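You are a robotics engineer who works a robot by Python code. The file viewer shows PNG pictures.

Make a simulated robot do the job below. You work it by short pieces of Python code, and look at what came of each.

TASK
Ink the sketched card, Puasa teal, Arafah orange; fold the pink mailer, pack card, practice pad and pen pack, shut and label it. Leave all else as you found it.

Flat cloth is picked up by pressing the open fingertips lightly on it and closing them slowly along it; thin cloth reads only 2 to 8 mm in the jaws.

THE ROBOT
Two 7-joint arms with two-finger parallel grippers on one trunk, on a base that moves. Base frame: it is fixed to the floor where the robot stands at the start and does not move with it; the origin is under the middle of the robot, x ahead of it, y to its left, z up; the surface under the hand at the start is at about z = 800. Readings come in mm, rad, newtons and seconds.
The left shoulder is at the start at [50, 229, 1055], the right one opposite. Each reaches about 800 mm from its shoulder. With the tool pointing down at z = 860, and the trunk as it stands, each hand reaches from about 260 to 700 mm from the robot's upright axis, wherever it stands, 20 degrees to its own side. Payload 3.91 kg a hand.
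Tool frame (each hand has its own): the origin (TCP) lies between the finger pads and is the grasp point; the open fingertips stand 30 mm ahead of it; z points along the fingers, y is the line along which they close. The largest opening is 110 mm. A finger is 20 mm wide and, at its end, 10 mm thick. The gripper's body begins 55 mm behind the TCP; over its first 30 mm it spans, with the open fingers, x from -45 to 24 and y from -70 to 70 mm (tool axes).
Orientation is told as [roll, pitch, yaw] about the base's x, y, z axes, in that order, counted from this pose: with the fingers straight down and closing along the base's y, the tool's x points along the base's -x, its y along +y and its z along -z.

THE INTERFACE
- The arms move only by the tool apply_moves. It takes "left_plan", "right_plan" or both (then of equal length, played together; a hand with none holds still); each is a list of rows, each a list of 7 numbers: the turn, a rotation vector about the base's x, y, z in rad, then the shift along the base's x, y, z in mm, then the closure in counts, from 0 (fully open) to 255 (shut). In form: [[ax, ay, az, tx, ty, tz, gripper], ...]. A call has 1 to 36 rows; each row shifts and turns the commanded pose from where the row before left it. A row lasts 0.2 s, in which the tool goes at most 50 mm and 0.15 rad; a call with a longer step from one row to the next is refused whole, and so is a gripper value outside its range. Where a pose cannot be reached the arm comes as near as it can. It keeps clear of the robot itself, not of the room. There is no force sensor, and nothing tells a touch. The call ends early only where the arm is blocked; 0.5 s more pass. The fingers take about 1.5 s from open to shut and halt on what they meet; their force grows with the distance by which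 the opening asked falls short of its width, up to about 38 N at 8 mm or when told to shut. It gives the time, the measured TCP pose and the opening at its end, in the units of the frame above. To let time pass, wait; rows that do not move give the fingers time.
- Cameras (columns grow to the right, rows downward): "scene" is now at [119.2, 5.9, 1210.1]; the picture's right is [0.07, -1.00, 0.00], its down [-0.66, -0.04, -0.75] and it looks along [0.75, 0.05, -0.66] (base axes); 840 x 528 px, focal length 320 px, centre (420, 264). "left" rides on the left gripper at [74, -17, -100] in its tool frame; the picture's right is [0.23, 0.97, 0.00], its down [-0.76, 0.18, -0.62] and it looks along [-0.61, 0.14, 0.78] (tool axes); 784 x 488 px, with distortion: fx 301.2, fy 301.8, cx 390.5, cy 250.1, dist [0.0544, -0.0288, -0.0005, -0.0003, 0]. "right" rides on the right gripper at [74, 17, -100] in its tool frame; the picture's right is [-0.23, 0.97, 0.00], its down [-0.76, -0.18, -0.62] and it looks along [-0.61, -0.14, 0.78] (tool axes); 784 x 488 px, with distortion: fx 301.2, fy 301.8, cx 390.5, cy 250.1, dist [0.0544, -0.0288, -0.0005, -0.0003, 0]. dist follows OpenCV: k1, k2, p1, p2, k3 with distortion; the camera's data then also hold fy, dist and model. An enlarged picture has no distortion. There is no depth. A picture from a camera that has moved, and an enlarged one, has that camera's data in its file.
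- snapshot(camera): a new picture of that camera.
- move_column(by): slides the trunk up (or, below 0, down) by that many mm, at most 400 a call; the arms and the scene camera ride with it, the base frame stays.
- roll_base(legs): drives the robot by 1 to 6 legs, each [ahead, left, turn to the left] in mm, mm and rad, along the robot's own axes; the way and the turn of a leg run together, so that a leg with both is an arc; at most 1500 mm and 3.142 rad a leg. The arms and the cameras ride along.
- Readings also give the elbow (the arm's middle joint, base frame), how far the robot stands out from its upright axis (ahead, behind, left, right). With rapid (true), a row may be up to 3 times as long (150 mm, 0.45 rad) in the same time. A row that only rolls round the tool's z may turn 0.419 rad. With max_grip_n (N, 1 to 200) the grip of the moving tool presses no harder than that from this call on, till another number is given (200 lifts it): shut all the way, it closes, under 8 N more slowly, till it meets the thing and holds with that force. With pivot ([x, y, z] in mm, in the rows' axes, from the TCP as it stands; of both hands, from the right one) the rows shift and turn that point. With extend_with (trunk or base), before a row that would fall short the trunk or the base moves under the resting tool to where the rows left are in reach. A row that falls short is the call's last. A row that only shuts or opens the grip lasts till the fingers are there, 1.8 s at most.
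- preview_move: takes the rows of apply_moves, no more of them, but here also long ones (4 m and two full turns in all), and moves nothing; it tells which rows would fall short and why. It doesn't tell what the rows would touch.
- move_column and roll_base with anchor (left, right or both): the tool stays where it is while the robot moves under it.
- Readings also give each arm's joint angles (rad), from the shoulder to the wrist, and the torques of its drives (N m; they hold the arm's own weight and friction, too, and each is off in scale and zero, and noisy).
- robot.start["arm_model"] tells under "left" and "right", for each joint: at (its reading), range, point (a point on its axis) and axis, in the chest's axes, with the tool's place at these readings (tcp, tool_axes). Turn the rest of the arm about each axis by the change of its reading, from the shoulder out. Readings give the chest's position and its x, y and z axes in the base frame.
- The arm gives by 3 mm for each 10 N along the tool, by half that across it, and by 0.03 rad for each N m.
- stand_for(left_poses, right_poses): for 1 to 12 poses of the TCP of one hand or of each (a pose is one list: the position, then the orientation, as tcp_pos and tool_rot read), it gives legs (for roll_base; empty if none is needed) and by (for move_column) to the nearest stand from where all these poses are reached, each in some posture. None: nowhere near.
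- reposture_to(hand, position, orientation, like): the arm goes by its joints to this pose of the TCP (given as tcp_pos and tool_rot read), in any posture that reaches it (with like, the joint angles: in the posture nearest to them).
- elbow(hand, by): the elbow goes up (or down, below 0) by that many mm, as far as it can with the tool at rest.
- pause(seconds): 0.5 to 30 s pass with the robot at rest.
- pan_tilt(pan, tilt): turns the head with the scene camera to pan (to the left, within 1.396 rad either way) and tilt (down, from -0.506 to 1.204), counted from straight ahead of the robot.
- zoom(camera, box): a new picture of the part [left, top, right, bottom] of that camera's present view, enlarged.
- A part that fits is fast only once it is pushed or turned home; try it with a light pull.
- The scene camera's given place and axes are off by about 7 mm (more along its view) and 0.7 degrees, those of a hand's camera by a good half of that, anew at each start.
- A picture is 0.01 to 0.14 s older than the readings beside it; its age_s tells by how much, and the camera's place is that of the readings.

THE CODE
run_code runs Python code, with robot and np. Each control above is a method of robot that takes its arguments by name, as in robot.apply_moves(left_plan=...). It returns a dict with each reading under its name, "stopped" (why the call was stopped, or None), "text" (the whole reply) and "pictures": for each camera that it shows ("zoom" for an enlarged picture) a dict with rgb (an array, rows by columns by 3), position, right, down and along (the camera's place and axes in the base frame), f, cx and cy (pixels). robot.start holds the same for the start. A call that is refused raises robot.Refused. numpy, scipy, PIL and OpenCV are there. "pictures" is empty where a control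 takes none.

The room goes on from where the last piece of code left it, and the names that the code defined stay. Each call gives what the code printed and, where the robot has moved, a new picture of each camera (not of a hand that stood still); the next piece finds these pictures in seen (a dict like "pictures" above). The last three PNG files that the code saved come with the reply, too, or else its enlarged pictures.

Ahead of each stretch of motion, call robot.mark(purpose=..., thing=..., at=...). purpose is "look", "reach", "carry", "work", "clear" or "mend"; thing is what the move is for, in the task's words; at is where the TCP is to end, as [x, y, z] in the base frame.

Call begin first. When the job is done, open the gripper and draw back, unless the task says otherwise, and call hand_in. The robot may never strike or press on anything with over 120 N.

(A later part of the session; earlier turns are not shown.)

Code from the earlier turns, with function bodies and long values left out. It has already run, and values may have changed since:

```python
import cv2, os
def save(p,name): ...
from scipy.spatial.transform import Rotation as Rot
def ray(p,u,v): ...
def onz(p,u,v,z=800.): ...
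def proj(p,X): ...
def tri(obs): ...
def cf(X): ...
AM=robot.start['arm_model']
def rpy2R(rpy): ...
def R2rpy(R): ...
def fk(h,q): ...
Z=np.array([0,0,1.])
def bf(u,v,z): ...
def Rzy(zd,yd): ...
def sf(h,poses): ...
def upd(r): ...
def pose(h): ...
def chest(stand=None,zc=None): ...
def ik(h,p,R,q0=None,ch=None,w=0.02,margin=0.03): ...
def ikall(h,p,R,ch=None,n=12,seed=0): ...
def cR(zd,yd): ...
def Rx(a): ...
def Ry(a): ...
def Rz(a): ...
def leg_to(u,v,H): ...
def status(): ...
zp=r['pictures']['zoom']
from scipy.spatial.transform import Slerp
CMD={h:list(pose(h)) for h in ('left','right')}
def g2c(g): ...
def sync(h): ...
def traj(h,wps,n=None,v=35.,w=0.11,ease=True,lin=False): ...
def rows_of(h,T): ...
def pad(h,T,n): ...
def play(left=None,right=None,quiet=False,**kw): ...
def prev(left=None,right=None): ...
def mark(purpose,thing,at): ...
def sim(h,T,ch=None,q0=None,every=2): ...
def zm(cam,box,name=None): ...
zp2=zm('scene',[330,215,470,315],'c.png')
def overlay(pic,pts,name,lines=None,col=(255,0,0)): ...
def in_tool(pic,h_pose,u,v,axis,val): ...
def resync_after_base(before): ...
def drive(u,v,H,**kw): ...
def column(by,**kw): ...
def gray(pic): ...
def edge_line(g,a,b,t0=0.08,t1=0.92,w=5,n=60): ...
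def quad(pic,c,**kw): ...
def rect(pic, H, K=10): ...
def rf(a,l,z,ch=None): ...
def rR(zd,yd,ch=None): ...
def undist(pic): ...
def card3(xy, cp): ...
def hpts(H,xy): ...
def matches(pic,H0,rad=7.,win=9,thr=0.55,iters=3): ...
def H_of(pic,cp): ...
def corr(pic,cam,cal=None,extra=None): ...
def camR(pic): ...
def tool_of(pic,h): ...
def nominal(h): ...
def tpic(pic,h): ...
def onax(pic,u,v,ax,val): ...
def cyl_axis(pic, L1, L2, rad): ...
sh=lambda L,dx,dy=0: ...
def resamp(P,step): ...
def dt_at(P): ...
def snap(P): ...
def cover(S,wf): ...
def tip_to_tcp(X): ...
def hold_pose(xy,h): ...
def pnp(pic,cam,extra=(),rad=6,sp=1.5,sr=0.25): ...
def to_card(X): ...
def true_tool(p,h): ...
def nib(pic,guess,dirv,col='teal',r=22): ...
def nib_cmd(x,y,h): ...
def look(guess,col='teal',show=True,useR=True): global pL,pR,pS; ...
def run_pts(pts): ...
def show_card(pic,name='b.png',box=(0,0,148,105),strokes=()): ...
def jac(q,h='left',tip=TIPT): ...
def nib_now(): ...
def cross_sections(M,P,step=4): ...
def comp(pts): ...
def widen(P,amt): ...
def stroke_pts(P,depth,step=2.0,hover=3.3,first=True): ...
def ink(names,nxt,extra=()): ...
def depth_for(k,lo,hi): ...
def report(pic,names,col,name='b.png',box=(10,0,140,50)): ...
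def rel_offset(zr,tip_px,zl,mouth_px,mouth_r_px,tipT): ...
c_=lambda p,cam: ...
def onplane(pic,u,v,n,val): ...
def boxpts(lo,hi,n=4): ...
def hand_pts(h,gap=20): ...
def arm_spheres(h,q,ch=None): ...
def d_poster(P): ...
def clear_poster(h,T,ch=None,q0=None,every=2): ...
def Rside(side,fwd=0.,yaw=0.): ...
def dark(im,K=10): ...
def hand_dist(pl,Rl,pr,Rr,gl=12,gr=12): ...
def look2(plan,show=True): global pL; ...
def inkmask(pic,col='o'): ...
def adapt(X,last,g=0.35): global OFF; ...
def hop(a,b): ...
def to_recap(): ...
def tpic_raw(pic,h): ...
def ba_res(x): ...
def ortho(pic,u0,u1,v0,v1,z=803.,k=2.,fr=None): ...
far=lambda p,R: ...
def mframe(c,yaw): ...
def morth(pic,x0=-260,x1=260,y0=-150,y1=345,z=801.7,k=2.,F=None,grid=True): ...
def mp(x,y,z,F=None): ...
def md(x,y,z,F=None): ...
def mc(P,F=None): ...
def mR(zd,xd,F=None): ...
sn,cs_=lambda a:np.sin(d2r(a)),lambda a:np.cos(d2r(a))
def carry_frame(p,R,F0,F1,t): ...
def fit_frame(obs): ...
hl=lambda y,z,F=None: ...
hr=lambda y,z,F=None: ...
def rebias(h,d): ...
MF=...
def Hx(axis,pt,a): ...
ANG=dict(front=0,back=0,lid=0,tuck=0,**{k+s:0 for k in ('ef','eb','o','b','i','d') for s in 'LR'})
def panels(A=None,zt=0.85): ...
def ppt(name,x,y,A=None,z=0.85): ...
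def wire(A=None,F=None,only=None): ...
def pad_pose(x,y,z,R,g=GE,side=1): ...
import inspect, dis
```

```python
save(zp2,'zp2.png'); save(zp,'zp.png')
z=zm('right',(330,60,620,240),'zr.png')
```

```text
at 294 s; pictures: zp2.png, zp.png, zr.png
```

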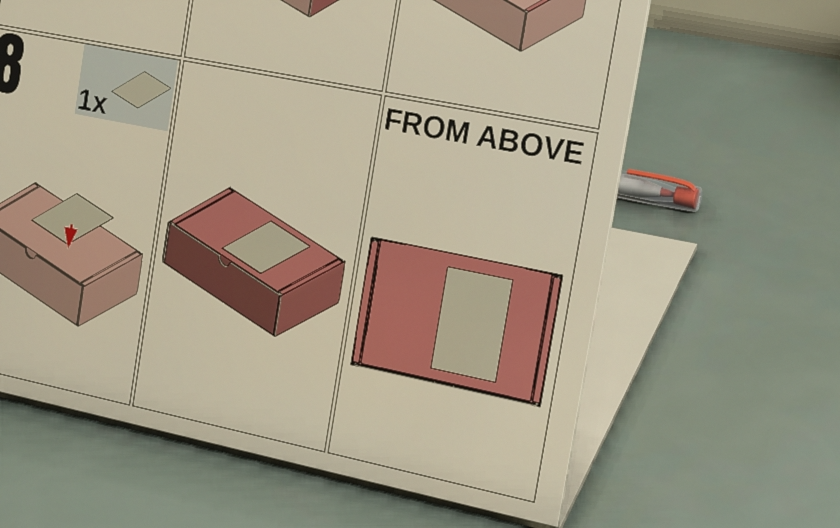

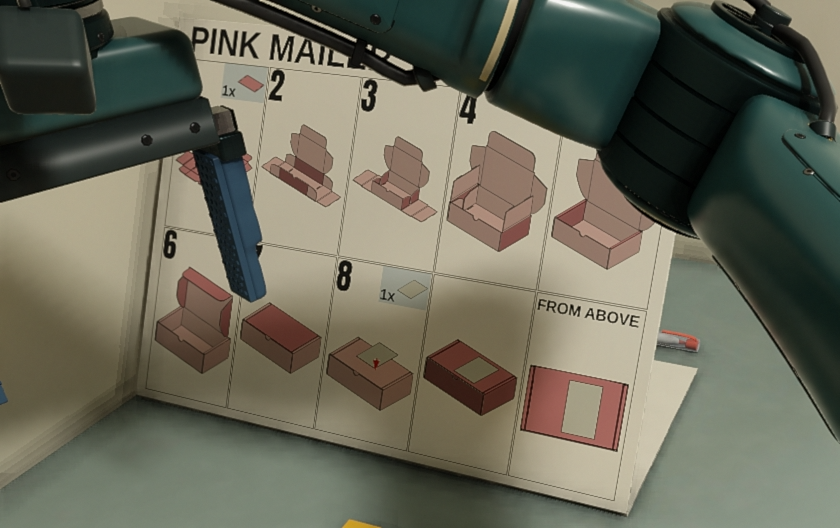

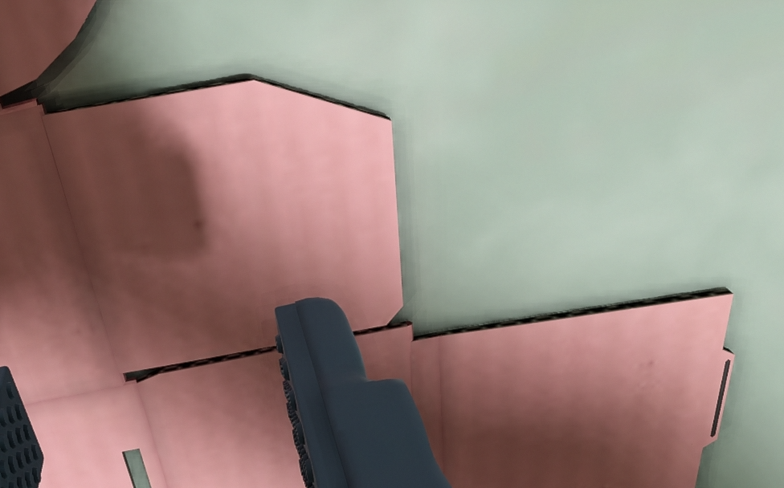

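```python
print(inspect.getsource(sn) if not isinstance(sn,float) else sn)
sn=lambda a:np.sin(np.radians(a)); cs_=lambda a:np.cos(np.radians(a))
print(AM['right']['range'], AM['left']['range'])
print(mc(CMD['left'][0]),mc(pose('left')[0]),mc(CMD['right'][0]),mc(pose('right')[0]))
def RF(b): return mR((0,cs_(b),-sn(b)),(0,sn(b),cs_(b)))
def corner(x,y,z,R,c=(10,0,30)): return mp(x,y,z)-R@np.array(c,float)
def front_pose(a,b=50,x=68,s=18):
    R=RF(b)
    if a<b: y,z=-72-64.8*cs_(a)+s*cs_(b), 0.85+64.8*sn(a)-s*sn(b)
    else: y,z=-72-(64.8-s)*cs_(a),0.85+(64.8-s)*sn(a)
    y-=0.85*sn(a); z-=0.85*cs_(a)
    return corner(x,y,z,R),R
R=RF(50)
W=[(corner(90,-60,50,RF(70)),RF(70),44),(corner(70,-146,22,RF(54)),RF(54),None),(corner(68,-146,2,R),R,None),(corner(68,-130,-16,R),R,None)]
T1=traj('right',W,v=40)
q=sim('right',T1,every=3)
W2=[(*front_pose(a),None) for a in (10,25,40,55,70,85,100,115)]
for p,R_,g in W2:
    q,e,er,pts=ik('right',p,R_,q); print(mc(p).round(),q.round(2),round(e,1),hand_dist(*pose('left'),p,R_,70,44))
prev(right=traj('right',W+W2,v=40))
```

```text
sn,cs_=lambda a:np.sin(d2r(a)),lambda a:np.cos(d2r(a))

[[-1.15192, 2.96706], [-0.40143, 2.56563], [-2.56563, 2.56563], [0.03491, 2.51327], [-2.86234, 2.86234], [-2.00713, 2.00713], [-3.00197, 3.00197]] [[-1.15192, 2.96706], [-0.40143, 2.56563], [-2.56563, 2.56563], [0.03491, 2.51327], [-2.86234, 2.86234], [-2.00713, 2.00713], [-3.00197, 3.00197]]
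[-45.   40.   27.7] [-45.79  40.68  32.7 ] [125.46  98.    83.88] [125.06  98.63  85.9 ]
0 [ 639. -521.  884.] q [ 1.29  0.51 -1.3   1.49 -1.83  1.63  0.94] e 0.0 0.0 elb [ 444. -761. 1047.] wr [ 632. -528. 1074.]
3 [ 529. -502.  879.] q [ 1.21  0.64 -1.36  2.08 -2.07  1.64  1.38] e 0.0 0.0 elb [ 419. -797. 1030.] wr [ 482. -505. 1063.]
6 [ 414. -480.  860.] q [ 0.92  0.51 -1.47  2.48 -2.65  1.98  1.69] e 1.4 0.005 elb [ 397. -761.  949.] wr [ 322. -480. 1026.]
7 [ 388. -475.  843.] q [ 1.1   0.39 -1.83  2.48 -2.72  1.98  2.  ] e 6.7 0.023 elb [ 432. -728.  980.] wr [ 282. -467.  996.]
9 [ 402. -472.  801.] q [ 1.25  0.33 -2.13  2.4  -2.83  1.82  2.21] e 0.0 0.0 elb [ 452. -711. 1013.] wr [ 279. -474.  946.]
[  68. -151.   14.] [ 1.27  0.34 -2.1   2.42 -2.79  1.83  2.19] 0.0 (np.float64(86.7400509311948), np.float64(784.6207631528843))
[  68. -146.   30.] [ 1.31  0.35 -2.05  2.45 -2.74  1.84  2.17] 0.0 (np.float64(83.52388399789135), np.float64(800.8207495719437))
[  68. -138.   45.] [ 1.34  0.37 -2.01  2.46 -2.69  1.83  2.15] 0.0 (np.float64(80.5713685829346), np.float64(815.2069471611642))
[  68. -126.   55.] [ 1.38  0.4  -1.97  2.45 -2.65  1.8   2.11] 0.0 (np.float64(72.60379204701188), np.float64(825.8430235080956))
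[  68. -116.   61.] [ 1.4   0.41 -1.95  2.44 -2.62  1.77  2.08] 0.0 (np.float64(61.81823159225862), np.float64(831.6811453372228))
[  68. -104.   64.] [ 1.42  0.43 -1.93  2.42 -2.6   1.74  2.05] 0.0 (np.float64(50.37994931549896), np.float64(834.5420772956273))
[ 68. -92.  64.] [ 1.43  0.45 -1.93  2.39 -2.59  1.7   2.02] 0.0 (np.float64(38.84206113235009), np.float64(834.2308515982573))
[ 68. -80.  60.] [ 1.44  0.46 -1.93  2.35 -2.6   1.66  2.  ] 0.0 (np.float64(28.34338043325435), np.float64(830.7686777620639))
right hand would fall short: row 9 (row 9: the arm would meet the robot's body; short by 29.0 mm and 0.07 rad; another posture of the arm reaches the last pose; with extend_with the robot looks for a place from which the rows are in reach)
at 294 s; pictures: scene
```

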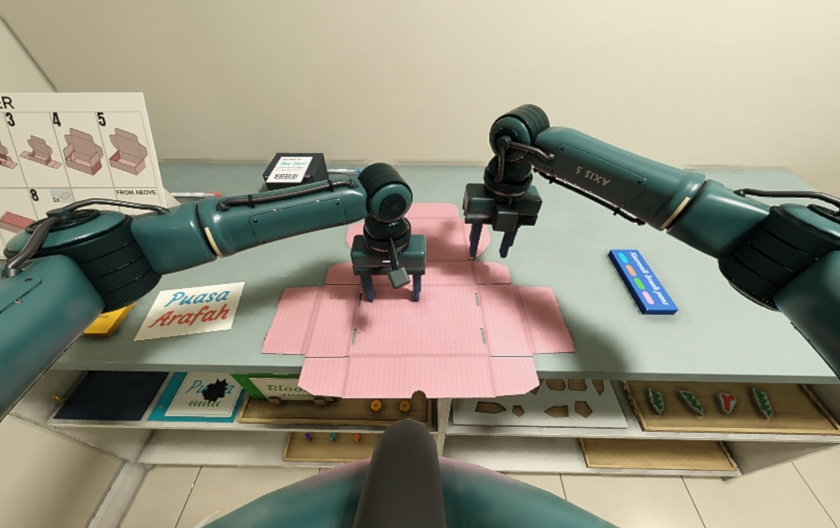

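```python
def RF(b,t): return mR((-sn(t),cs_(b)*cs_(t),-sn(b)*cs_(t)),(0,sn(b),cs_(b)))
def lead(R,g,d):
    # tip corner of the upper face (tool x=+10) that leads along d
    c=[np.array([10,s*(g/2+10),30.]) for s in (1,-1)]
    return max(c,key=lambda k:(R@k)@d)
BF,TF,GF=48,42,2
R=RF(BF,TF); CF=lead(R,GF,md(0,cs_(BF),-sn(BF))); print(CF)
def front_pose(a,x=50,s=20):
    b=BF
    if a<b: y,z=-72-64.8*cs_(a)+s*cs_(b), 0.85+64.8*sn(a)-s*sn(b)
    else: y,z=-72-(64.8-s)*cs_(a),0.85+(64.8-s)*sn(a)
    y-=0.85*sn(a); z-=0.85*cs_(a)
    return corner(x,y,z,RF(BF,TF),CF),RF(BF,TF)
W=[(corner(90,-40,45,RF(72,25),CF),RF(72,25),15),(corner(60,-138,22,RF(54,TF),CF),RF(54,TF),GF),(corner(52,-146,2,R,CF),R,None),(corner(50,-129,-18,R,CF),R,None)]
T1=traj('right',W,v=40)
q=sim('right',T1,every=3)
W2=[(*front_pose(a),None) for a in (10,25,40,55,70,85,100,115)]
for p,R_,g in W2:
    q,e,er,pts=ik('right',p,R_,q); print(mc(p).round(),q.round(2),round(e,1),hand_dist(*pose('left'),p,R_,70,GF))
T=traj('right',W+W2,v=35)
for p,R_,g in T:
    Q=np.array([mc(p+R_@k) for k in np.vstack(list(hand_pts('right',GF).values()))]); over=Q[Q[:,1]>-96]; print(mc(p+R_@CF).round(), 'min z over counter', over[:,2].min().round() if len(over) else None)
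prev(right=T)
```

```text
[10. 11. 30.]
0 [ 640. -521.  884.] q [ 1.28  0.52 -1.29  1.48 -1.81  1.6   0.91] e 0.0 0.0 elb [ 442. -765. 1045.] wr [ 634. -536. 1073.]
3 [ 542. -503.  877.] q [ 1.09  0.79 -1.23  2.06 -1.95  1.34  1.15] e 0.0 0.0 elb [ 383. -835. 1017.] wr [ 505. -563. 1054.]
6 [ 457. -488.  865.] q [ 0.83  0.98 -1.25  2.43 -2.34  1.04  1.3 ] e 0.0 0.0 elb [ 319. -878.  997.] wr [ 392. -587. 1014.]
7 [ 430. -483.  858.] q [ 0.39  0.93 -0.92  2.48 -2.46  1.05  1.1 ] e 4.9 0.014 elb [ 261. -872.  941.] wr [ 365. -594.  993.]
8 [ 407. -479.  849.] q [-0.05  0.78 -0.59  2.48 -2.49  1.01  0.76] e 12.5 0.036 elb [ 180. -843.  889.] wr [ 344. -603.  963.]
9 [ 392. -474.  836.] q [-0.44  0.36 -0.27  2.48 -2.46  1.1   0.19] e 10.5 0.03 elb [  65. -742.  847.] wr [ 317. -606.  937.]
11 [ 402. -466.  797.] q [-0.5   0.34 -0.32  2.39 -2.54  0.93  0.09] e 0.0 0.0 elb [  49. -735.  851.] wr [ 310. -594.  902.]
[  62. -150.   12.] [-0.46  0.33 -0.31  2.42 -2.54  0.99  0.12] 0.0 (np.float64(130.58059099156026), np.float64(783.0198066860316))
[  62. -145.   28.] [-0.42  0.33 -0.31  2.46 -2.55  1.05  0.16] 0.0 (np.float64(119.45785577218611), np.float64(799.2197931050912))
[  62. -136.   42.] [-0.36  0.31 -0.3   2.47 -2.54  1.12  0.2 ] 0.0 (np.float64(103.68980278154385), np.float64(813.6059906943116))
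[  62. -126.   52.] [-0.3   0.3  -0.3   2.47 -2.53  1.17  0.22] 0.0 (np.float64(91.10993864352413), np.float64(823.6778594860713))
[  62. -115.   58.] [-0.25  0.3  -0.29  2.46 -2.52  1.2   0.24] 0.0 (np.float64(82.82200653578762), np.float64(829.2749001622047))
[  62. -104.   61.] [-0.21  0.29 -0.29  2.43 -2.5   1.22  0.24] 0.0 (np.float64(77.56157308248919), np.float64(832.0228279659975))
[ 62. -92.  60.] [-0.17  0.28 -0.29  2.4  -2.49  1.23  0.24] 0.0 (np.float64(75.10231266329369), np.float64(831.7343761587866))
[ 62. -81.  57.] [-0.14  0.28 -0.28  2.36 -2.48  1.22  0.23] 0.0 (np.float64(75.09226045113556), np.float64(828.4292022545444))
[130.  91.  53.] min z over counter 53.0
[120.  58.  52.] min z over counter 50.0
[110.  26.  50.] min z over counter 47.0
[101.  -3.  48.] min z over counter 44.0
[ 93. -32.  46.] min z over counter 40.0
[ 84. -59.  43.] min z over counter 36.0
[ 77. -87.  39.] min z over counter 35.0
[  70. -112.   34.] min z over counter 141.0
[  63. -132.   26.] min z over counter 143.0
[  55. -145.   11.] min z over counter None
[  50. -133.  -16.] min z over counter None
[  50. -119.    7.] min z over counter 127.0
[  50. -101.   35.] min z over counter 138.0
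[ 50. -70.  45.] min z over counter 32.0
[ 50. -54.  42.] min z over counter 28.0
right hand would fall short: row 8, 9 (row 8: joint 4 at its end (1 is at the shoulder); short by 3.0 mm and 0.017 rad; another posture of the arm reaches the last pose; with extend_with the robot looks for a place from which the rows are in reach)
at 294 s; pictures: scene
```

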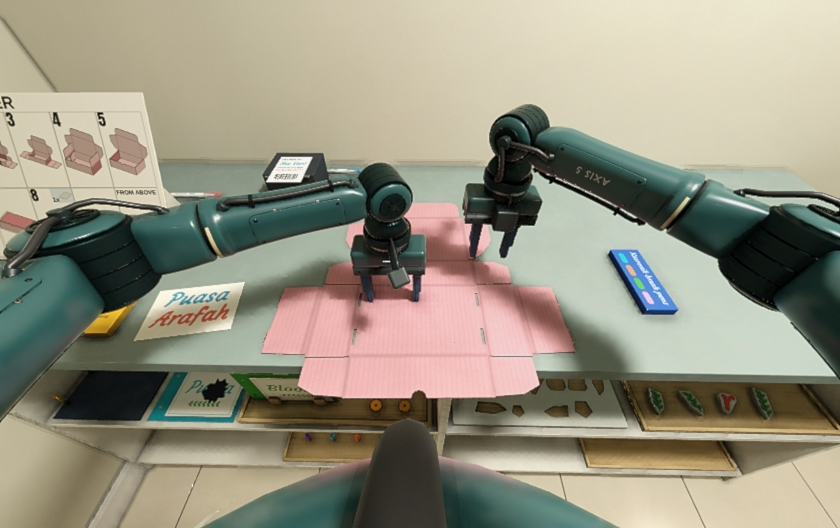

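```python
from matplotlib.path import Path as _P
```

```text
Traceback (most recent call last):
  File "code113", line 1, in <module>
    from matplotlib.path import Path as _P
ModuleNotFoundError: No module named 'matplotlib'
at 294 s; pictures: none, as the robot has not moved
```

```python
PS={}
for k,(M,poly) in panels().items():
    P_=np.array(poly,np.float32); lo,hi=P_.min(0),P_.max(0)
    G_=[(x,y) for x in np.arange(lo[0],hi[0],3.) for y in np.arange(lo[1],hi[1],3.) if cv2.pointPolygonTest(P_,(float(x),float(y)),False)>0]
    for a,b in zip(P_,np.roll(P_,-1,0)): G_+=list(np.linspace(a,b,max(2,int(np.linalg.norm(b-a)/1.5))))
    G_=np.array(G_); PS[k]=np.c_[G_,np.full(len(G_),0.85),np.ones(len(G_))]
def hboxes(h,gap):
    sg=1 if h=='right' else -1; w=max(60,gap/2+15); B={}
    for s,nm in ((1,'f+'),(-1,'f-')):
        y=sorted([s*gap/2,s*(gap/2+10)]); B[nm]=((-10,y[0],2),(10,y[1],30))
        y=sorted([s*gap/2,s*(gap/2+15)]); B[nm+'b']=((-10,y[0],-55),(10,y[1],2))
    B['body']=((-28,-w,-112),(26,w,-55)); B['bump']=((-48,-22,-118),(-24,22,-72)); B['cam']=((62,17*sg-22,-135),(112,17*sg+22,-88)); B['wrist']=((-42,-42,-235),(42,42,-112))
    return B
def sdbox(Q,lo,hi):
    c=(np.array(lo)+hi)/2; e=(np.array(hi)-lo)/2; d=np.abs(Q-c)-e
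    return np.linalg.norm(np.maximum(d,0),axis=1)+np.minimum(d.max(1),0)
def pclear(h,p,R,gap,A=None,F=None,thr=6):
    o,X,Y=F or MF; Mw=np.stack([X,Y,Z],1); out={}
    B=hboxes(h,gap)
    for k,(M,poly) in panels(A).items():
        Q=((PS[k]@M.T)[:,:3]@Mw.T+o+Z*800-p)@R
        for nm,(lo,hi) in B.items():
            d=sdbox(Q,lo,hi).min()-0.85
            if d<thr: out[nm+':'+k]=round(float(d),1)
    for nm,(lo,hi) in B.items():
        C_=boxpts(lo,hi,4)@R.T+p; ov=np.array([cf(c)[0]>464 for c in C_])
        if ov.any() and C_[ov,2].min()-800<thr: out[nm+':table']=round(float(C_[ov,2].min()-800),1)
    return out
def c2g(c): return 110*(1-c/255.)
BF,TF=44,54
R=RF(BF,TF); CF=lead(R,GF,md(0,cs_(BF),-sn(BF)))
W=[(corner(90,-30,48,RF(66,38),CF),RF(66,38),15),(corner(52,-130,26,RF(46,TF),CF),RF(46,TF),GF),(corner(42,-146,2,R,CF),R,None),(corner(40,-127,-17,R,CF),R,None)]
T1=traj('right',W,v=40)
q=sim('right',T1,every=3)
for p,R_,g in T1: print(mc(p+R_@CF).round(),pclear('right',p,R_,c2g(g)),hand_dist(*pose('left'),p,R_,70,GF)[0].round())
AS=(10,25,40,55,70,85,100,115)
W2=[(*front_pose(a,40),None) for a in AS]
for a,(p,R_,g) in zip(AS,W2):
    q,e,er,pts=ik('right',p,R_,q); print(a,mc(p).round(),q.round(2),round(e,1),pclear('right',p,R_,GF,{'front':a}),hand_dist(*pose('left'),p,R_,70,GF)[0].round())
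prev(right=traj('right',W+W2,v=30))
```

```text
0 [ 648. -523.  884.] q [ 1.29  0.51 -1.28  1.44 -1.8   1.6   0.88] e 0.0 0.0 elb [ 443. -762. 1046.] wr [ 643. -539. 1073.]
3 [ 588. -515.  881.] q [ 1.12  0.76 -1.2   1.87 -1.85  1.32  0.97] e 0.0 0.0 elb [ 391. -829. 1021.] wr [ 555. -580. 1056.]
6 [ 523. -504.  874.] q [ 0.89  0.98 -1.16  2.19 -1.99  0.94  1.  ] e 0.0 0.0 elb [ 326. -878. 1007.] wr [ 468. -613. 1019.]
9 [ 450. -489.  860.] q [ 0.57  1.13 -1.16  2.4  -2.41  0.56  1.04] e 0.0 0.0 elb [ 264. -904.  997.] wr [ 379. -628.  967.]
12 [ 388. -462.  807.] q [-0.    1.01 -0.96  2.35 -2.83  0.31  0.88] e 0.0 0.0 elb [ 187. -886.  938.] wr [ 311. -618.  885.]
13 [ 405. -461.  794.] q [ 0.08  0.98 -1.01  2.27 -2.78  0.27  0.86] e 0.0 0.0 elb [ 201. -882.  934.] wr [ 328. -617.  872.]
[133. 100.  53.] {} 55.0
[127.  82.  53.] {} 58.0
[121.  64.  52.] {} 60.0
[115.  45.  51.] {} 63.0
[108.  25.  50.] {} 66.0
[101.   5.  50.] {} 75.0
[ 95. -16.  49.] {} 77.0
[ 88. -37.  48.] {} 86.0
[ 80. -60.  46.] {} 94.0
[ 71. -84.  42.] {} 94.0
[  62. -109.   35.] {} 103.0
[  52. -131.   25.] {} 119.0
[  41. -144.   -4.] {} 145.0
[  40. -127.  -17.] {'f+:front': 5.2, 'f+b:front': 5.2, 'f-:front': 5.2, 'body:efR': -4.8} 140.0
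10 [  58. -148.    9.] [ 0.11  1.   -1.01  2.31 -2.75  0.31  0.87] 0.0 {'f+:front': -0.1, 'f+b:front': -0.1, 'f-:front': -0.1, 'f-b:front': 4.9, 'body:efR': -5.3} 132.0
25 [  58. -143.   25.] [ 0.15  1.01 -1.    2.34 -2.72  0.34  0.88] 0.0 {'f+:front': -0.0, 'f+b:front': -0.0, 'f-:front': -0.0, 'f-b:front': 5.1, 'body:efR': -4.7} 116.0
40 [  58. -134.   39.] [ 0.21  1.02 -1.01  2.36 -2.67  0.37  0.88] 0.0 {'f+:front': -0.0, 'f+b:front': -0.0, 'f-:front': -0.0, 'f-b:front': 5.3, 'body:efR': -4.4} 100.0
55 [  58. -124.   48.] [ 0.27  1.03 -1.01  2.36 -2.62  0.39  0.88] 0.0 {'f+:front': 0.4, 'f+b:front': 2.6, 'f-:front': 2.1, 'body:efR': -3.9} 89.0
70 [  58. -114.   54.] [ 0.32  1.03 -1.03  2.35 -2.57  0.4   0.87] 0.0 {'f+:front': 0.8, 'f+b:front': 5.5, 'f-:front': 4.3, 'body:efR': -2.9} 80.0
85 [  58. -103.   57.] [ 0.38  1.02 -1.05  2.33 -2.51  0.4   0.85] 0.0 {'f+:front': 0.8, 'body:efR': -1.5} 74.0
100 [ 58. -91.  56.] [ 0.43  1.01 -1.07  2.29 -2.47  0.39  0.83] 0.0 {'f+:front': 0.8, 'body:efR': 1.3} 72.0
115 [ 58. -80.  53.] [ 0.47  1.   -1.1   2.25 -2.42  0.37  0.8 ] 0.0 {'f+:front': 0.7, 'body:efR': 5.1} 75.0
every row is in reach
at 294 s; pictures: scene
```

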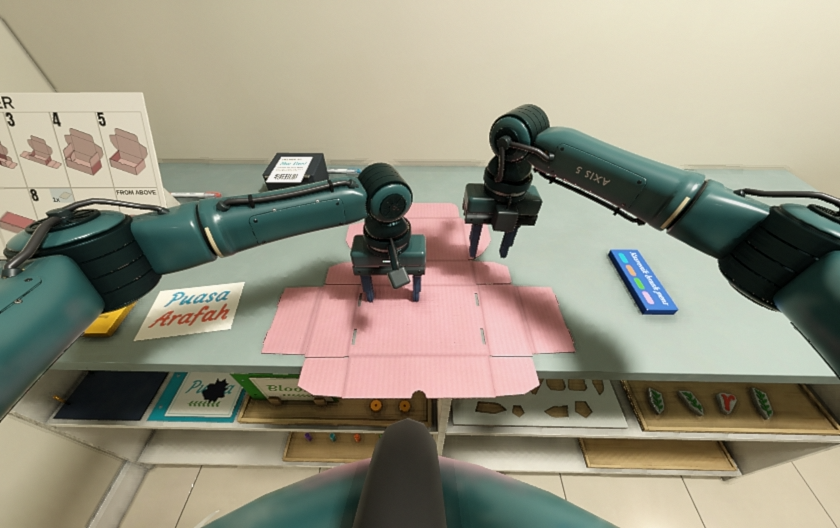

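```python
RF0=RF
def RF(b,t,k=-9): return Rot.from_rotvec(md(0,cs_(b),-sn(b))*np.radians(k)).as_matrix()@RF0(b,t)
for k in (9,-9):
    R=RF(BF,TF,k); print(k,pclear('right',corner(40,-127,-17,R,CF),R,GF))
```

```text
9 {'f-:front': 3.4}
-9 {'f+:front': 2.0, 'f+b:front': -0.3, 'f-:front': 4.1, 'body:efR': -4.7}
at 294 s; pictures: none, as the robot has not moved
```

```python
def RF(b,t,k=8): return Rot.from_rotvec(md(0,cs_(b),-sn(b))*np.radians(k)).as_matrix()@RF0(b,t)
R=RF(BF,TF); CF=np.array([10,-11,30.])
print([ (np.array([R@np.array([10,s*11,30.])@md(*e) for e in np.eye(3)])).round(1) for s in (1,-1)])
def front_pose(a,x=35,s=12):
    b=BF
    if a<b: y,z=-72-64.8*cs_(a)+s*cs_(b), 0.85+64.8*sn(a)-s*sn(b)
    else: y,z=-72-(64.8-s)*cs_(a),0.85+(64.8-s)*sn(a)
    y-=0.85*sn(a); z-=0.85*cs_(a)
    return corner(x,y,z,RF(BF,TF),CF),RF(BF,TF)
W=[(corner(85,-35,55,RF(66,38,4),CF),RF(66,38,4),15),(corner(47,-136,36,RF(46,TF),CF),RF(46,TF),GF),(corner(37,-152,10,R,CF),R,None),(corner(35,-135,-10,R,CF),R,None)]
T1=traj('right',W,v=40)
q=sim('right',T1,every=4)
for p,R_,g in T1: print(mc(p+R_@CF).round(),pclear('right',p,R_,c2g(g)))
W2=[(*front_pose(a),None) for a in AS]
for a,(p,R_,g) in zip(AS,W2):
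    q,e,er,pts=ik('right',p,R_,q); print(a,mc(p).round(),q.round(2),round(e,1),pclear('right',p,R_,GF,{'front':a}),hand_dist(*pose('left'),p,R_,70,GF)[0].round())
prev(right=traj('right',W+W2,v=30))
```

```text
[array([-16.2,  27.7,  -9.5]), array([-29. ,  16.1,   4.1])]
0 [ 647. -525.  884.] q [ 1.29  0.52 -1.28  1.45 -1.8   1.6   0.88] e 0.0 0.0 elb [ 442. -764. 1045.] wr [ 642. -541. 1073.]
4 [ 563. -520.  875.] q [ 1.02  0.88 -1.17  2.02 -1.91  1.17  1.02] e 0.0 0.0 elb [ 360. -856. 1014.] wr [ 518. -601. 1041.]
8 [ 474. -506.  859.] q [ 0.61  1.15 -1.14  2.36 -2.35  0.59  1.13] e 0.0 0.0 elb [ 267. -906. 1005.] wr [ 397. -637.  973.]
12 [ 392. -469.  801.] q [-0.22  0.93 -0.78  2.3  -2.83  0.19  0.83] e 0.0 0.0 elb [ 146. -874.  923.] wr [ 299. -623.  863.]
13 [ 407. -468.  786.] q [-0.14  0.91 -0.84  2.22 -2.8   0.16  0.82] e 0.0 0.0 elb [ 161. -870.  917.] wr [ 315. -622.  848.]
[112.  99.  55.] {}
[108.  80.  56.] {}
[105.  60.  57.] {}
[101.  40.  57.] {}
[96. 20. 56.] {}
[92. -1. 56.] {}
[ 87. -22.  55.] {}
[ 83. -44.  55.] {}
[ 76. -67.  53.] {}
[ 67. -91.  50.] {}
[  57. -114.   45.] {}
[  47. -136.   36.] {}
[  36. -151.    5.] {}
[  35. -135.  -10.] {}
10 [  64. -143.   -1.] [-0.1   0.93 -0.84  2.25 -2.78  0.2   0.84] 0.0 {'f+b:front': 5.0, 'f-:front': 2.2, 'f-b:front': 3.4, 'body:efR': -0.0} 137.0
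25 [  64. -139.   15.] [-0.08  0.94 -0.82  2.29 -2.76  0.24  0.86] 0.0 {'f+:front': 5.8, 'f+b:front': 5.0, 'f-:front': 2.3, 'f-b:front': 3.5, 'body:efR': -0.7} 121.0
40 [  64. -130.   29.] [-0.03  0.95 -0.82  2.32 -2.72  0.28  0.87] 0.0 {'f+:front': 2.5, 'f+b:front': 4.7, 'f-:front': 1.0, 'f-b:front': 3.6, 'body:efR': -1.4} 106.0
55 [  64. -119.   39.] [ 0.03  0.96 -0.83  2.32 -2.68  0.3   0.88] 0.0 {'f+:front': -1.0, 'f+b:front': 4.3, 'f-:front': -0.4, 'f-b:front': 5.6, 'body:efR': -1.5} 93.0
70 [  64. -107.   46.] [ 0.09  0.96 -0.85  2.31 -2.63  0.31  0.88] 0.0 {'f+:front': -3.6, 'f+b:front': 2.8, 'f-:front': -1.7, 'body:efR': -2.0} 84.0
85 [ 64. -94.  49.] [ 0.16  0.96 -0.87  2.29 -2.59  0.32  0.87] 0.0 {'f+:front': -5.2, 'f+b:front': 1.3, 'f-:front': -2.4, 'body:efR': -2.4} 79.0
100 [ 64. -80.  49.] [ 0.23  0.96 -0.91  2.25 -2.54  0.31  0.85] 0.0 {'f+:front': -5.4, 'f+b:front': -0.1, 'f-:front': -3.1, 'body:efR': -3.1} 80.0
115 [ 64. -67.  45.] [ 0.29  0.95 -0.95  2.2  -2.5   0.29  0.83] 0.0 {'f+:front': -5.6, 'f+b:front': -1.2, 'f-:front': -4.1, 'body:efR': -4.1, 'body:table': 5.7} 79.0
every row is in reach
at 294 s; pictures: scene
```

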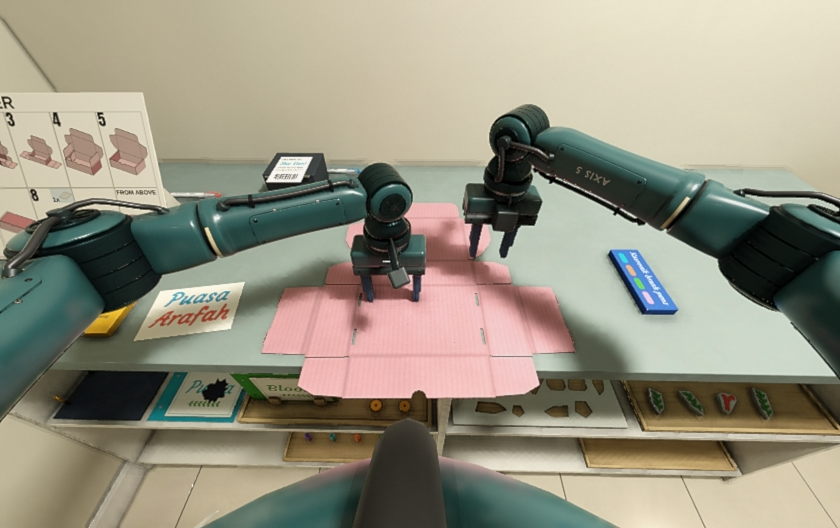

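```python
def Rh_(psi,beta,rho):
    # fingers point along +Y turned by psi to the left (-X), down by beta; tool x up, rolled by rho
    zd=(-sn(psi)*cs_(beta),cs_(psi)*cs_(beta),-sn(beta))
    return mR(zd,(0,0,1))@Rz(rho)
def touch_front(a,R,x=35,r=50,g=2):
    n=md(0,sn(a),cs_(a)); rad=md(0,-cs_(a),sn(a))
    tips=[np.array([sx*10,sy*(g/2+10),30.]) for sx in (1,-1) for sy in (1,-1)]
    c=np.array([10,0,30.]); p=mp(x,-72,0.85)+rad*r-R@c
    lo,hi=-45,5
    for i in range(9):
        m=(lo+hi)/2; d=pclear('right',p+n*m,R,g,{'front':a},thr=0.01)
        if any(k.startswith('f') and k.endswith('front') for k in d): hi=m
        else: lo=m
    return p+n*lo
best=[]
for psi in (35,45,55):
  for beta in (25,33):
    for rho in (-30,-15,0,15):
        R=Rh_(psi,beta,rho); worst=99
        p=touch_front(0,R); d=pclear('right',p,R,2,{'front':0},thr=30); w=min([v for k,v in d.items() if not k.startswith('f')]+[30])
        wr=p-R[:,2]*190; sh=bf(173,-630,1118)
        print(psi,beta,rho,mc(p).round(),w,'wr',cf(wr).round(),np.linalg.norm(wr-sh).round())
```

```text
35 25 -30 [  57. -144.  -17.] 15.7 wr [ 275. -562.  863.] 283.0
35 25 -15 [  55. -146.  -14.] 19.1 wr [ 273. -560.  866.] 280.0
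35 25 0 [  53. -148.  -10.] 23.4 wr [ 271. -558.  870.] 276.0
35 25 15 [  51. -149.   -5.] 26.2 wr [ 270. -556.  875.] 272.0
35 33 -30 [  56. -144.  -19.] 16.4 wr [ 286. -553.  885.] 270.0
35 33 -15 [  55. -145.  -16.] 17.7 wr [ 284. -552.  888.] 267.0
35 33 0 [  53. -147.  -11.] 23.0 wr [ 282. -550.  892.] 263.0
35 33 15 [  50. -148.   -6.] 26.9 wr [ 281. -548.  898.] 259.0
45 25 -30 [  60. -140.  -20.] 2.6 wr [ 299. -588.  860.] 290.0
45 25 -15 [  59. -142.  -18.] 0.9 wr [ 297. -586.  863.] 287.0
45 25 0 [  57. -144.  -14.] 6.1 wr [ 295. -585.  867.] 283.0
45 25 15 [  55. -146.   -9.] 9.7 wr [ 293. -583.  872.] 278.0
45 33 -30 [  60. -140.  -23.] 4.1 wr [ 308. -578.  880.] 279.0
45 33 -15 [  58. -142.  -21.] -0.9 wr [ 306. -576.  883.] 275.0
45 33 0 [  57. -144.  -16.] 5.5 wr [ 304. -575.  887.] 271.0
45 33 15 [  55. -145.  -11.] 10.6 wr [ 302. -573.  893.] 266.0
55 25 -30 [  63. -136.  -26.] -7.3 wr [ 327. -609.  855.] 305.0
55 25 -15 [  62. -138.  -23.] -11.6 wr [ 324. -608.  857.] 302.0
55 25 0 [  61. -140.  -19.] -8.8 wr [ 322. -607.  861.] 298.0
55 25 15 [  59. -142.  -14.] -5.9 wr [ 320. -605.  866.] 293.0
55 33 -30 [  62. -135.  -30.] -7.0 wr [ 334. -598.  873.] 295.0
55 33 -15 [  61. -137.  -28.] -9.7 wr [ 332. -597.  875.] 292.0
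55 33 0 [  60. -140.  -24.] -9.8 wr [ 330. -596.  879.] 287.0
55 33 15 [  58. -142.  -18.] -5.7 wr [ 328. -594.  885.] 282.0
at 294 s; pictures: none, as the robot has not moved
```

```python
RFw=Rh_(42,30,8)
AS=(0,15,30,45,60,75,90,102,113)
PF={a:touch_front(a,RFw,x=35,r=49) for a in AS}
p0=PF[0]
W=[(mp(105,-40,85),Rh_(55,60,-20),15),(mp(72,-158,40),Rh_(42,33,4),GF),(p0+md(3,-18,10),RFw,None),(p0+md(0,-3,-4),RFw,None)]
T1=traj('right',W,v=40)
q=sim('right',T1,every=4)
for p,R_,g in T1: print(mc(p).round(),pclear('right',p,R_,c2g(g)),hand_dist(*pose('left'),p,R_,70,GF)[0].round())
W2=[(PF[a],RFw,None) for a in AS[1:]]
for a,(p,R_,g) in zip(AS[1:],W2):
    q,e,er,pts=ik('right',p,R_,q); print(a,mc(p).round(),q.round(2),round(e,1),pclear('right',p,R_,GF,{'front':a}),hand_dist(*pose('left'),p,R_,70,GF)[0].round())
prev(right=traj('right',W+W2,v=30))
```

```text
0 [ 654. -524.  884.] q [ 1.31  0.48 -1.3   1.4  -1.81  1.62  0.83] e 0.0 0.0 elb [ 448. -754. 1050.] wr [ 651. -533. 1074.]
4 [ 620. -520.  885.] q [ 1.26  0.63 -1.31  1.7  -1.88  1.49  0.59] e 0.0 0.0 elb [ 426. -794. 1044.] wr [ 591. -544. 1071.]
8 [ 577. -514.  885.] q [ 1.21  0.77 -1.32  1.97 -1.95  1.33  0.33] e 0.0 0.0 elb [ 397. -830. 1040.] wr [ 530. -562. 1063.]
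12 [ 527. -508.  885.] q [ 1.16  0.91 -1.34  2.19 -2.    1.15  0.03] e 0.0 0.0 elb [ 365. -862. 1040.] wr [ 474. -582. 1051.]
16 [ 459. -495.  875.] q [ 0.84  1.05 -1.29  2.48 -2.48  0.97  0.48] e 0.1 0.0 elb [ 308. -889. 1008.] wr [ 377. -597. 1014.]
17 [ 439. -491.  869.] q [ 0.21  0.85 -0.72  2.48 -2.53  1.09  0.21] e 13.0 0.035 elb [ 235. -857.  912.] wr [ 365. -598.  992.]
18 [ 422. -486.  860.] q [-0.28  0.31 -0.28  2.48 -2.6   1.26 -0.33] e 21.5 0.051 elb [ 109. -724.  827.] wr [ 344. -597.  965.]
19 [ 408. -480.  850.] q [-0.55 -0.34 -0.04  2.48 -2.64  1.37 -0.96] e 22.5 0.051 elb [  32. -532.  859.] wr [ 316. -593.  938.]
20 [ 399. -474.  836.] q [-0.7  -0.37 -0.08  2.48 -2.59  1.2  -1.  ] e 14.1 0.034 elb [  -3. -524.  885.] wr [ 289. -585.  921.]
22 [ 410. -458.  784.] q [-0.72 -0.37 -0.08  2.34 -2.54  1.05 -1.04] e 0.0 0.0 elb [  -7. -524.  888.] wr [ 290. -570.  879.]
[125.  95.  84.] {} 55.0
[124.  87.  84.] {} 54.0
[123.  79.  84.] {} 51.0
[122.  70.  85.] {} 48.0
[120.  61.  85.] {} 48.0
[119.  51.  85.] {} 49.0
[117.  40.  85.] {} 50.0
[116.  29.  85.] {} 56.0
[114.  18.  85.] {} 67.0
[112.   6.  85.] {} 73.0
[110.  -6.  85.] {} 73.0
[108. -19.  85.] {} 68.0
[106. -32.  85.] {} 68.0
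[104. -45.  85.] {} 70.0
[101. -62.  83.] {} 77.0
[ 97. -81.  80.] {} 83.0
[  93. -100.   75.] {} 91.0
[  88. -119.   69.] {} 101.0
[  82. -137.   60.] {} 108.0
[  77. -150.   50.] {} 117.0
[  71. -159.   36.] {} 126.0
[  57. -163.   -3.] {'f+:front': 5.2} 131.0
[  55. -148.  -16.] {'f+b:front': 5.0} 119.0
15 [  55. -146.    8.] [-0.71 -0.37 -0.11  2.41 -2.6   1.1  -0.97] 0.0 {'f+:front': 2.3, 'f+b:front': 0.0, 'f-:front': 4.7} 118.0
30 [  55. -142.   25.] [-0.68 -0.37 -0.13  2.45 -2.65  1.15 -0.91] 0.0 {'f+:front': 1.4, 'f+b:front': 0.0, 'f-:front': 4.8} 115.0
45 [  55. -133.   39.] [-0.63 -0.37 -0.14  2.48 -2.69  1.2  -0.85] 0.0 {'f+:front': 0.1, 'f+b:front': 0.7, 'f-:front': 3.8} 103.0
60 [  55. -125.   47.] [-0.58 -0.37 -0.14  2.48 -2.71  1.24 -0.81] 0.0 {'f+:front': 0.0, 'f+b:front': 5.5, 'f-:front': 4.9} 93.0
75 [  55. -115.   53.] [-0.52 -0.37 -0.14  2.47 -2.73  1.27 -0.78] 0.0 {'f+:front': 0.0, 'f-:front': 6.0} 84.0
90 [  55. -102.   56.] [-0.46 -0.37 -0.13  2.45 -2.74  1.3  -0.75] 0.0 {'f+:front': 0.0} 78.0
102 [ 55. -92.  57.] [-0.42 -0.37 -0.12  2.43 -2.75  1.31 -0.74] 0.0 {'f+:front': 0.0} 75.0
113 [ 55. -83.  55.] [-0.38 -0.37 -0.1   2.4  -2.75  1.31 -0.74] 0.0 {'f+:front': 0.1} 74.0
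right hand would fall short: row 18, 19, 20 (row 18: joint 4 at its end (1 is at the shoulder); short by 18.0 mm and 0.087 rad; another posture of the arm reaches the last pose; with extend_with the robot looks for a place from which the rows are in reach)
at 294 s; pictures: scene
```

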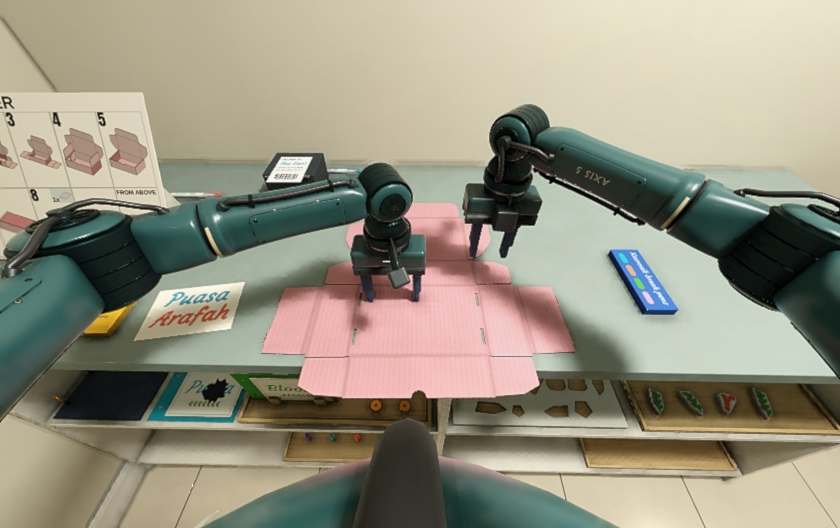

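```python
RFw=Rh_(42,23,10)
PF={a:touch_front(a,RFw,x=20,r=49) for a in AS}
p0=PF[0]
Rm1=Rot.from_matrix(CMD['right'][1]); Rm2=Rot.from_matrix(RFw); sl=Slerp([0,1],Rot.concatenate([Rm1,Rm2]))
W=[(mp(95,-20,62),sl(0.62).as_matrix(),15),(mp(62,-125,38),RFw,GF),(p0+md(5,-21,22),RFw,None),(p0+md(1,-14,1),RFw,None),(p0+md(0,-2,-4),RFw,None)]
T1=traj('right',W,v=40,w=0.13)
q=sim('right',T1,every=4)
for p,R_,g in T1: print(mc(p).round(),pclear('right',p,R_,c2g(g)),hand_dist(*pose('left'),p,R_,70,GF)[0].round())
W2=[(PF[a],RFw,None) for a in AS[1:]]
for a,(p,R_,g) in zip(AS[1:],W2):
    q,e,er,pts=ik('right',p,R_,q); print(a,mc(p).round(),q.round(2),round(e,1),pclear('right',p,R_,GF,{'front':a}),hand_dist(*pose('left'),p,R_,70,GF)[0].round())
prev(right=traj('right',W+W2,v=30,w=0.13))
```

```text
0 [ 650. -523.  883.] q [ 1.29  0.51 -1.29  1.45 -1.83  1.59  0.88] e 0.0 0.0 elb [ 444. -762. 1046.] wr [ 640. -536. 1072.]
4 [ 575. -506.  869.] q [ 1.07  0.81 -1.29  2.08 -2.24  1.2   1.03] e 0.0 0.0 elb [ 377. -840. 1014.] wr [ 494. -564. 1031.]
8 [ 473. -478.  849.] q [-0.15  0.53 -0.5   2.42 -2.83  0.96  0.34] e 0.0 0.0 elb [ 150. -783.  847.] wr [ 350. -583.  949.]
12 [ 410. -443.  787.] q [-0.55  0.33 -0.46  2.28 -2.81  0.51 -0.18] e 0.0 0.0 elb [  31. -728.  857.] wr [ 283. -563.  861.]
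[124.  91.  83.] {} 54.0
[120.  75.  80.] {} 53.0
[116.  57.  77.] {} 50.0
[111.  37.  73.] {} 48.0
[105.  16.  69.] {} 50.0
[99. -7. 65.] {} 67.0
[ 92. -30.  60.] {} 65.0
[ 84. -57.  55.] {} 69.0
[ 75. -86.  49.] {} 91.0
[  65. -116.   41.] {} 96.0
[  52. -153.   27.] {'f+:front': 3.0, 'f-:front': 4.7} 118.0
[  42. -163.   -3.] {'f+:front': 3.7, 'f-:front': 5.7} 139.0
[  40. -148.  -13.] {'f+b:front': 4.5} 125.0
15 [  40. -146.    9.] [-0.55  0.31 -0.45  2.35 -2.83  0.59 -0.16] 0.0 {'f+:front': 1.3, 'f+b:front': 0.1, 'f-:front': 2.8, 'f-b:front': 5.7} 124.0
30 [  40. -141.   25.] [-0.53  0.29 -0.44  2.4  -2.83  0.66 -0.15] 0.0 {'f+:front': 0.7, 'f+b:front': 0.0, 'f-:front': 2.7} 111.0
45 [  40. -134.   35.] [-0.5   0.28 -0.44  2.42 -2.83  0.71 -0.13] 0.0 {'f+:front': 0.0, 'f+b:front': 3.9, 'f-:front': 3.4} 99.0
60 [  40. -125.   44.] [-0.46  0.27 -0.43  2.42 -2.82  0.76 -0.12] 0.0 {'f+:front': 0.1, 'f-:front': 4.1} 88.0
75 [  40. -115.   49.] [-0.41  0.26 -0.43  2.42 -2.81  0.8  -0.11] 0.0 {'f+:front': 0.1, 'f-:front': 5.7} 79.0
90 [  40. -103.   53.] [-0.36  0.25 -0.42  2.4  -2.79  0.83 -0.1 ] 0.0 {'f+:front': 0.0} 73.0
102 [ 40. -93.  53.] [-0.32  0.25 -0.41  2.38 -2.78  0.84 -0.1 ] 0.0 {'f+:front': 0.0} 70.0
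113 [ 40. -84.  52.] [-0.3   0.24 -0.41  2.36 -2.76  0.84 -0.1 ] 0.0 {'f+:front': 0.1} 69.0
right hand would fall short: row 12, 13 (row 12: the arm would meet the robot's body; short by 6.0 mm and 0.0 rad; another posture of the arm reaches the last pose; with extend_with the robot looks for a place from which the rows are in reach)
at 294 s; pictures: scene
```

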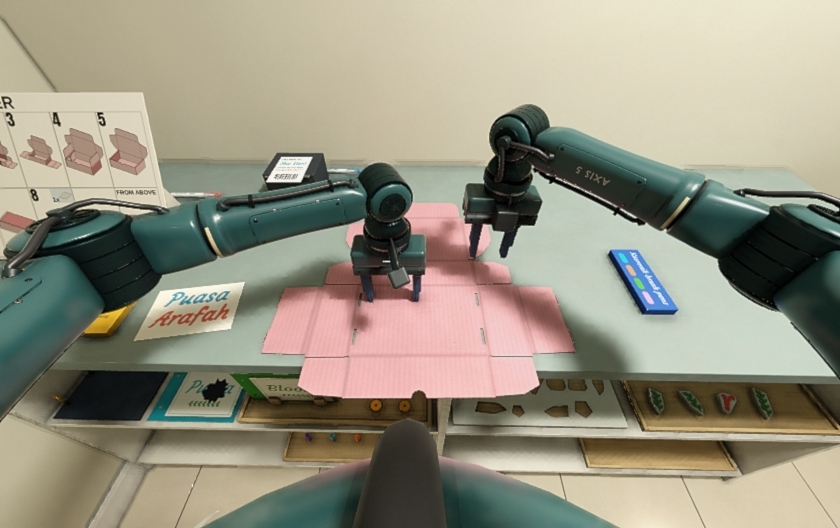

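```python
RFw=Rh_(44,22,14)
PF={a:touch_front(a,RFw,x=48,r=50) for a in AS}
p0=PF[0]
Rm2=Rot.from_matrix(RFw); sl=Slerp([0,1],Rot.concatenate([Rm1,Rm2]))
W=[(mp(105,-20,62),sl(0.65).as_matrix(),15),(mp(82,-125,38),RFw,GF),(p0+md(6,-24,24),RFw,None),(p0+md(3,-19,1),RFw,None),(p0+md(0,-2,-5),RFw,None)]
T1=traj('right',W,v=32,w=0.13)
q=sim('right',T1,every=4)
for p,R_,g in T1: print(mc(p).round(),pclear('right',p,R_,c2g(g)),hand_dist(*pose('left'),p,R_,70,GF)[0].round())
W2=[(PF[a],RFw,None) for a in AS[1:]]
for a,(p,R_,g) in zip(AS[1:],W2):
    q,e,er,pts=ik('right',p,R_,q); print(a,mc(p).round(),q.round(2),round(e,1),pclear('right',p,R_,GF,{'front':a}),hand_dist(*pose('left'),p,R_,70,GF)[0].round())
prev(right=traj('right',W+W2,v=25,w=0.13))
```

```text
0 [ 652. -524.  883.] q [ 1.29  0.51 -1.29  1.44 -1.83  1.59  0.87] e 0.0 0.0 elb [ 444. -761. 1047.] wr [ 642. -537. 1072.]
4 [ 583. -514.  871.] q [ 1.07  0.83 -1.27  2.05 -2.19  1.17  1.  ] e 0.0 0.0 elb [ 374. -845. 1016.] wr [ 505. -575. 1033.]
8 [ 481. -494.  850.] q [ 0.08  0.85 -0.71  2.41 -2.83  0.82  0.74] e 0.0 0.0 elb [ 208. -857.  906.] wr [ 362. -604.  951.]
12 [ 395. -475.  792.] q [-0.58  0.56 -0.46  2.33 -2.83  0.38  0.07] e 0.0 0.0 elb [  43. -795.  885.] wr [ 270. -599.  863.]
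13 [ 410. -472.  787.] q [-0.51  0.55 -0.48  2.29 -2.8   0.4   0.08] e 0.0 0.0 elb [  58. -792.  875.] wr [ 286. -596.  858.]
[125.  92.  83.] {} 55.0
[123.  79.  81.] {} 56.0
[120.  63.  78.] {} 55.0
[117.  44.  75.] {} 56.0
[113.  24.  71.] {} 57.0
[109.   3.  67.] {} 69.0
[105. -20.  62.] {} 78.0
[ 99. -47.  57.] {} 81.0
[ 92. -78.  50.] {} 97.0
[  85. -110.   43.] {} 104.0
[  79. -141.   33.] {} 117.0
[  74. -170.   19.] {} 140.0
[  71. -164.   -8.] {} 157.0
[  68. -148.  -13.] {'f+b:front': 5.4} 149.0
15 [  68. -146.   10.] [-0.51  0.55 -0.46  2.37 -2.81  0.48  0.1 ] 0.0 {'f+:front': 0.8, 'f+b:front': 0.1, 'f-:front': 1.8, 'f-b:front': 5.8} 133.0
30 [  68. -141.   26.] [-0.48  0.55 -0.44  2.41 -2.8   0.54  0.11] 0.0 {'f+:front': 0.3, 'f+b:front': 0.0, 'f-:front': 1.7} 117.0
45 [  68. -134.   36.] [-0.45  0.54 -0.44  2.43 -2.79  0.58  0.12] 0.0 {'f+:front': 0.0, 'f+b:front': 4.3, 'f-:front': 3.3} 107.0
60 [  68. -125.   44.] [-0.41  0.54 -0.43  2.43 -2.77  0.63  0.14] 0.0 {'f+:front': 0.0, 'f-:front': 4.3} 97.0
75 [  68. -115.   50.] [-0.36  0.53 -0.43  2.43 -2.75  0.66  0.15] 0.0 {'f+:front': 0.0, 'f-:front': 5.9} 89.0
90 [  68. -103.   53.] [-0.31  0.53 -0.43  2.41 -2.72  0.69  0.15] 0.0 {'f+:front': 0.1} 83.0
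102 [ 68. -93.  54.] [-0.27  0.53 -0.43  2.39 -2.7   0.7   0.15] 0.0 {'f+:front': 0.0} 82.0
113 [ 68. -84.  52.] [-0.24  0.52 -0.44  2.36 -2.68  0.7   0.15] 0.0 {'f+:front': 0.0} 83.0
every row is in reach
at 294 s; pictures: scene
```

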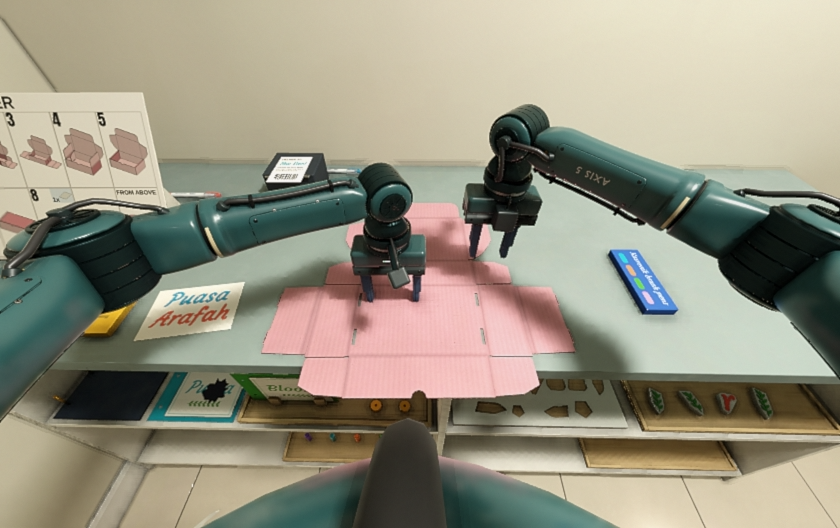

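```python
mark('reach','pink mailer front wall',T1[-1][0])
play(right=traj('right',W,v=28,w=0.13))
z=zm('scene',(280,300,600,501),'a.png')
```

```text
right uvz [ 403.75 -471.53  787.1 ] err [-6.48  0.14  0.22] rot err(deg) [-0.18  0.08  0.18] gap 7.8 q [-0.56  0.51 -0.44  2.31 -2.7   0.42 -0.07] elb [  43. -778.  877.]
at 299 s; pictures: scene, right, left, a.png
```

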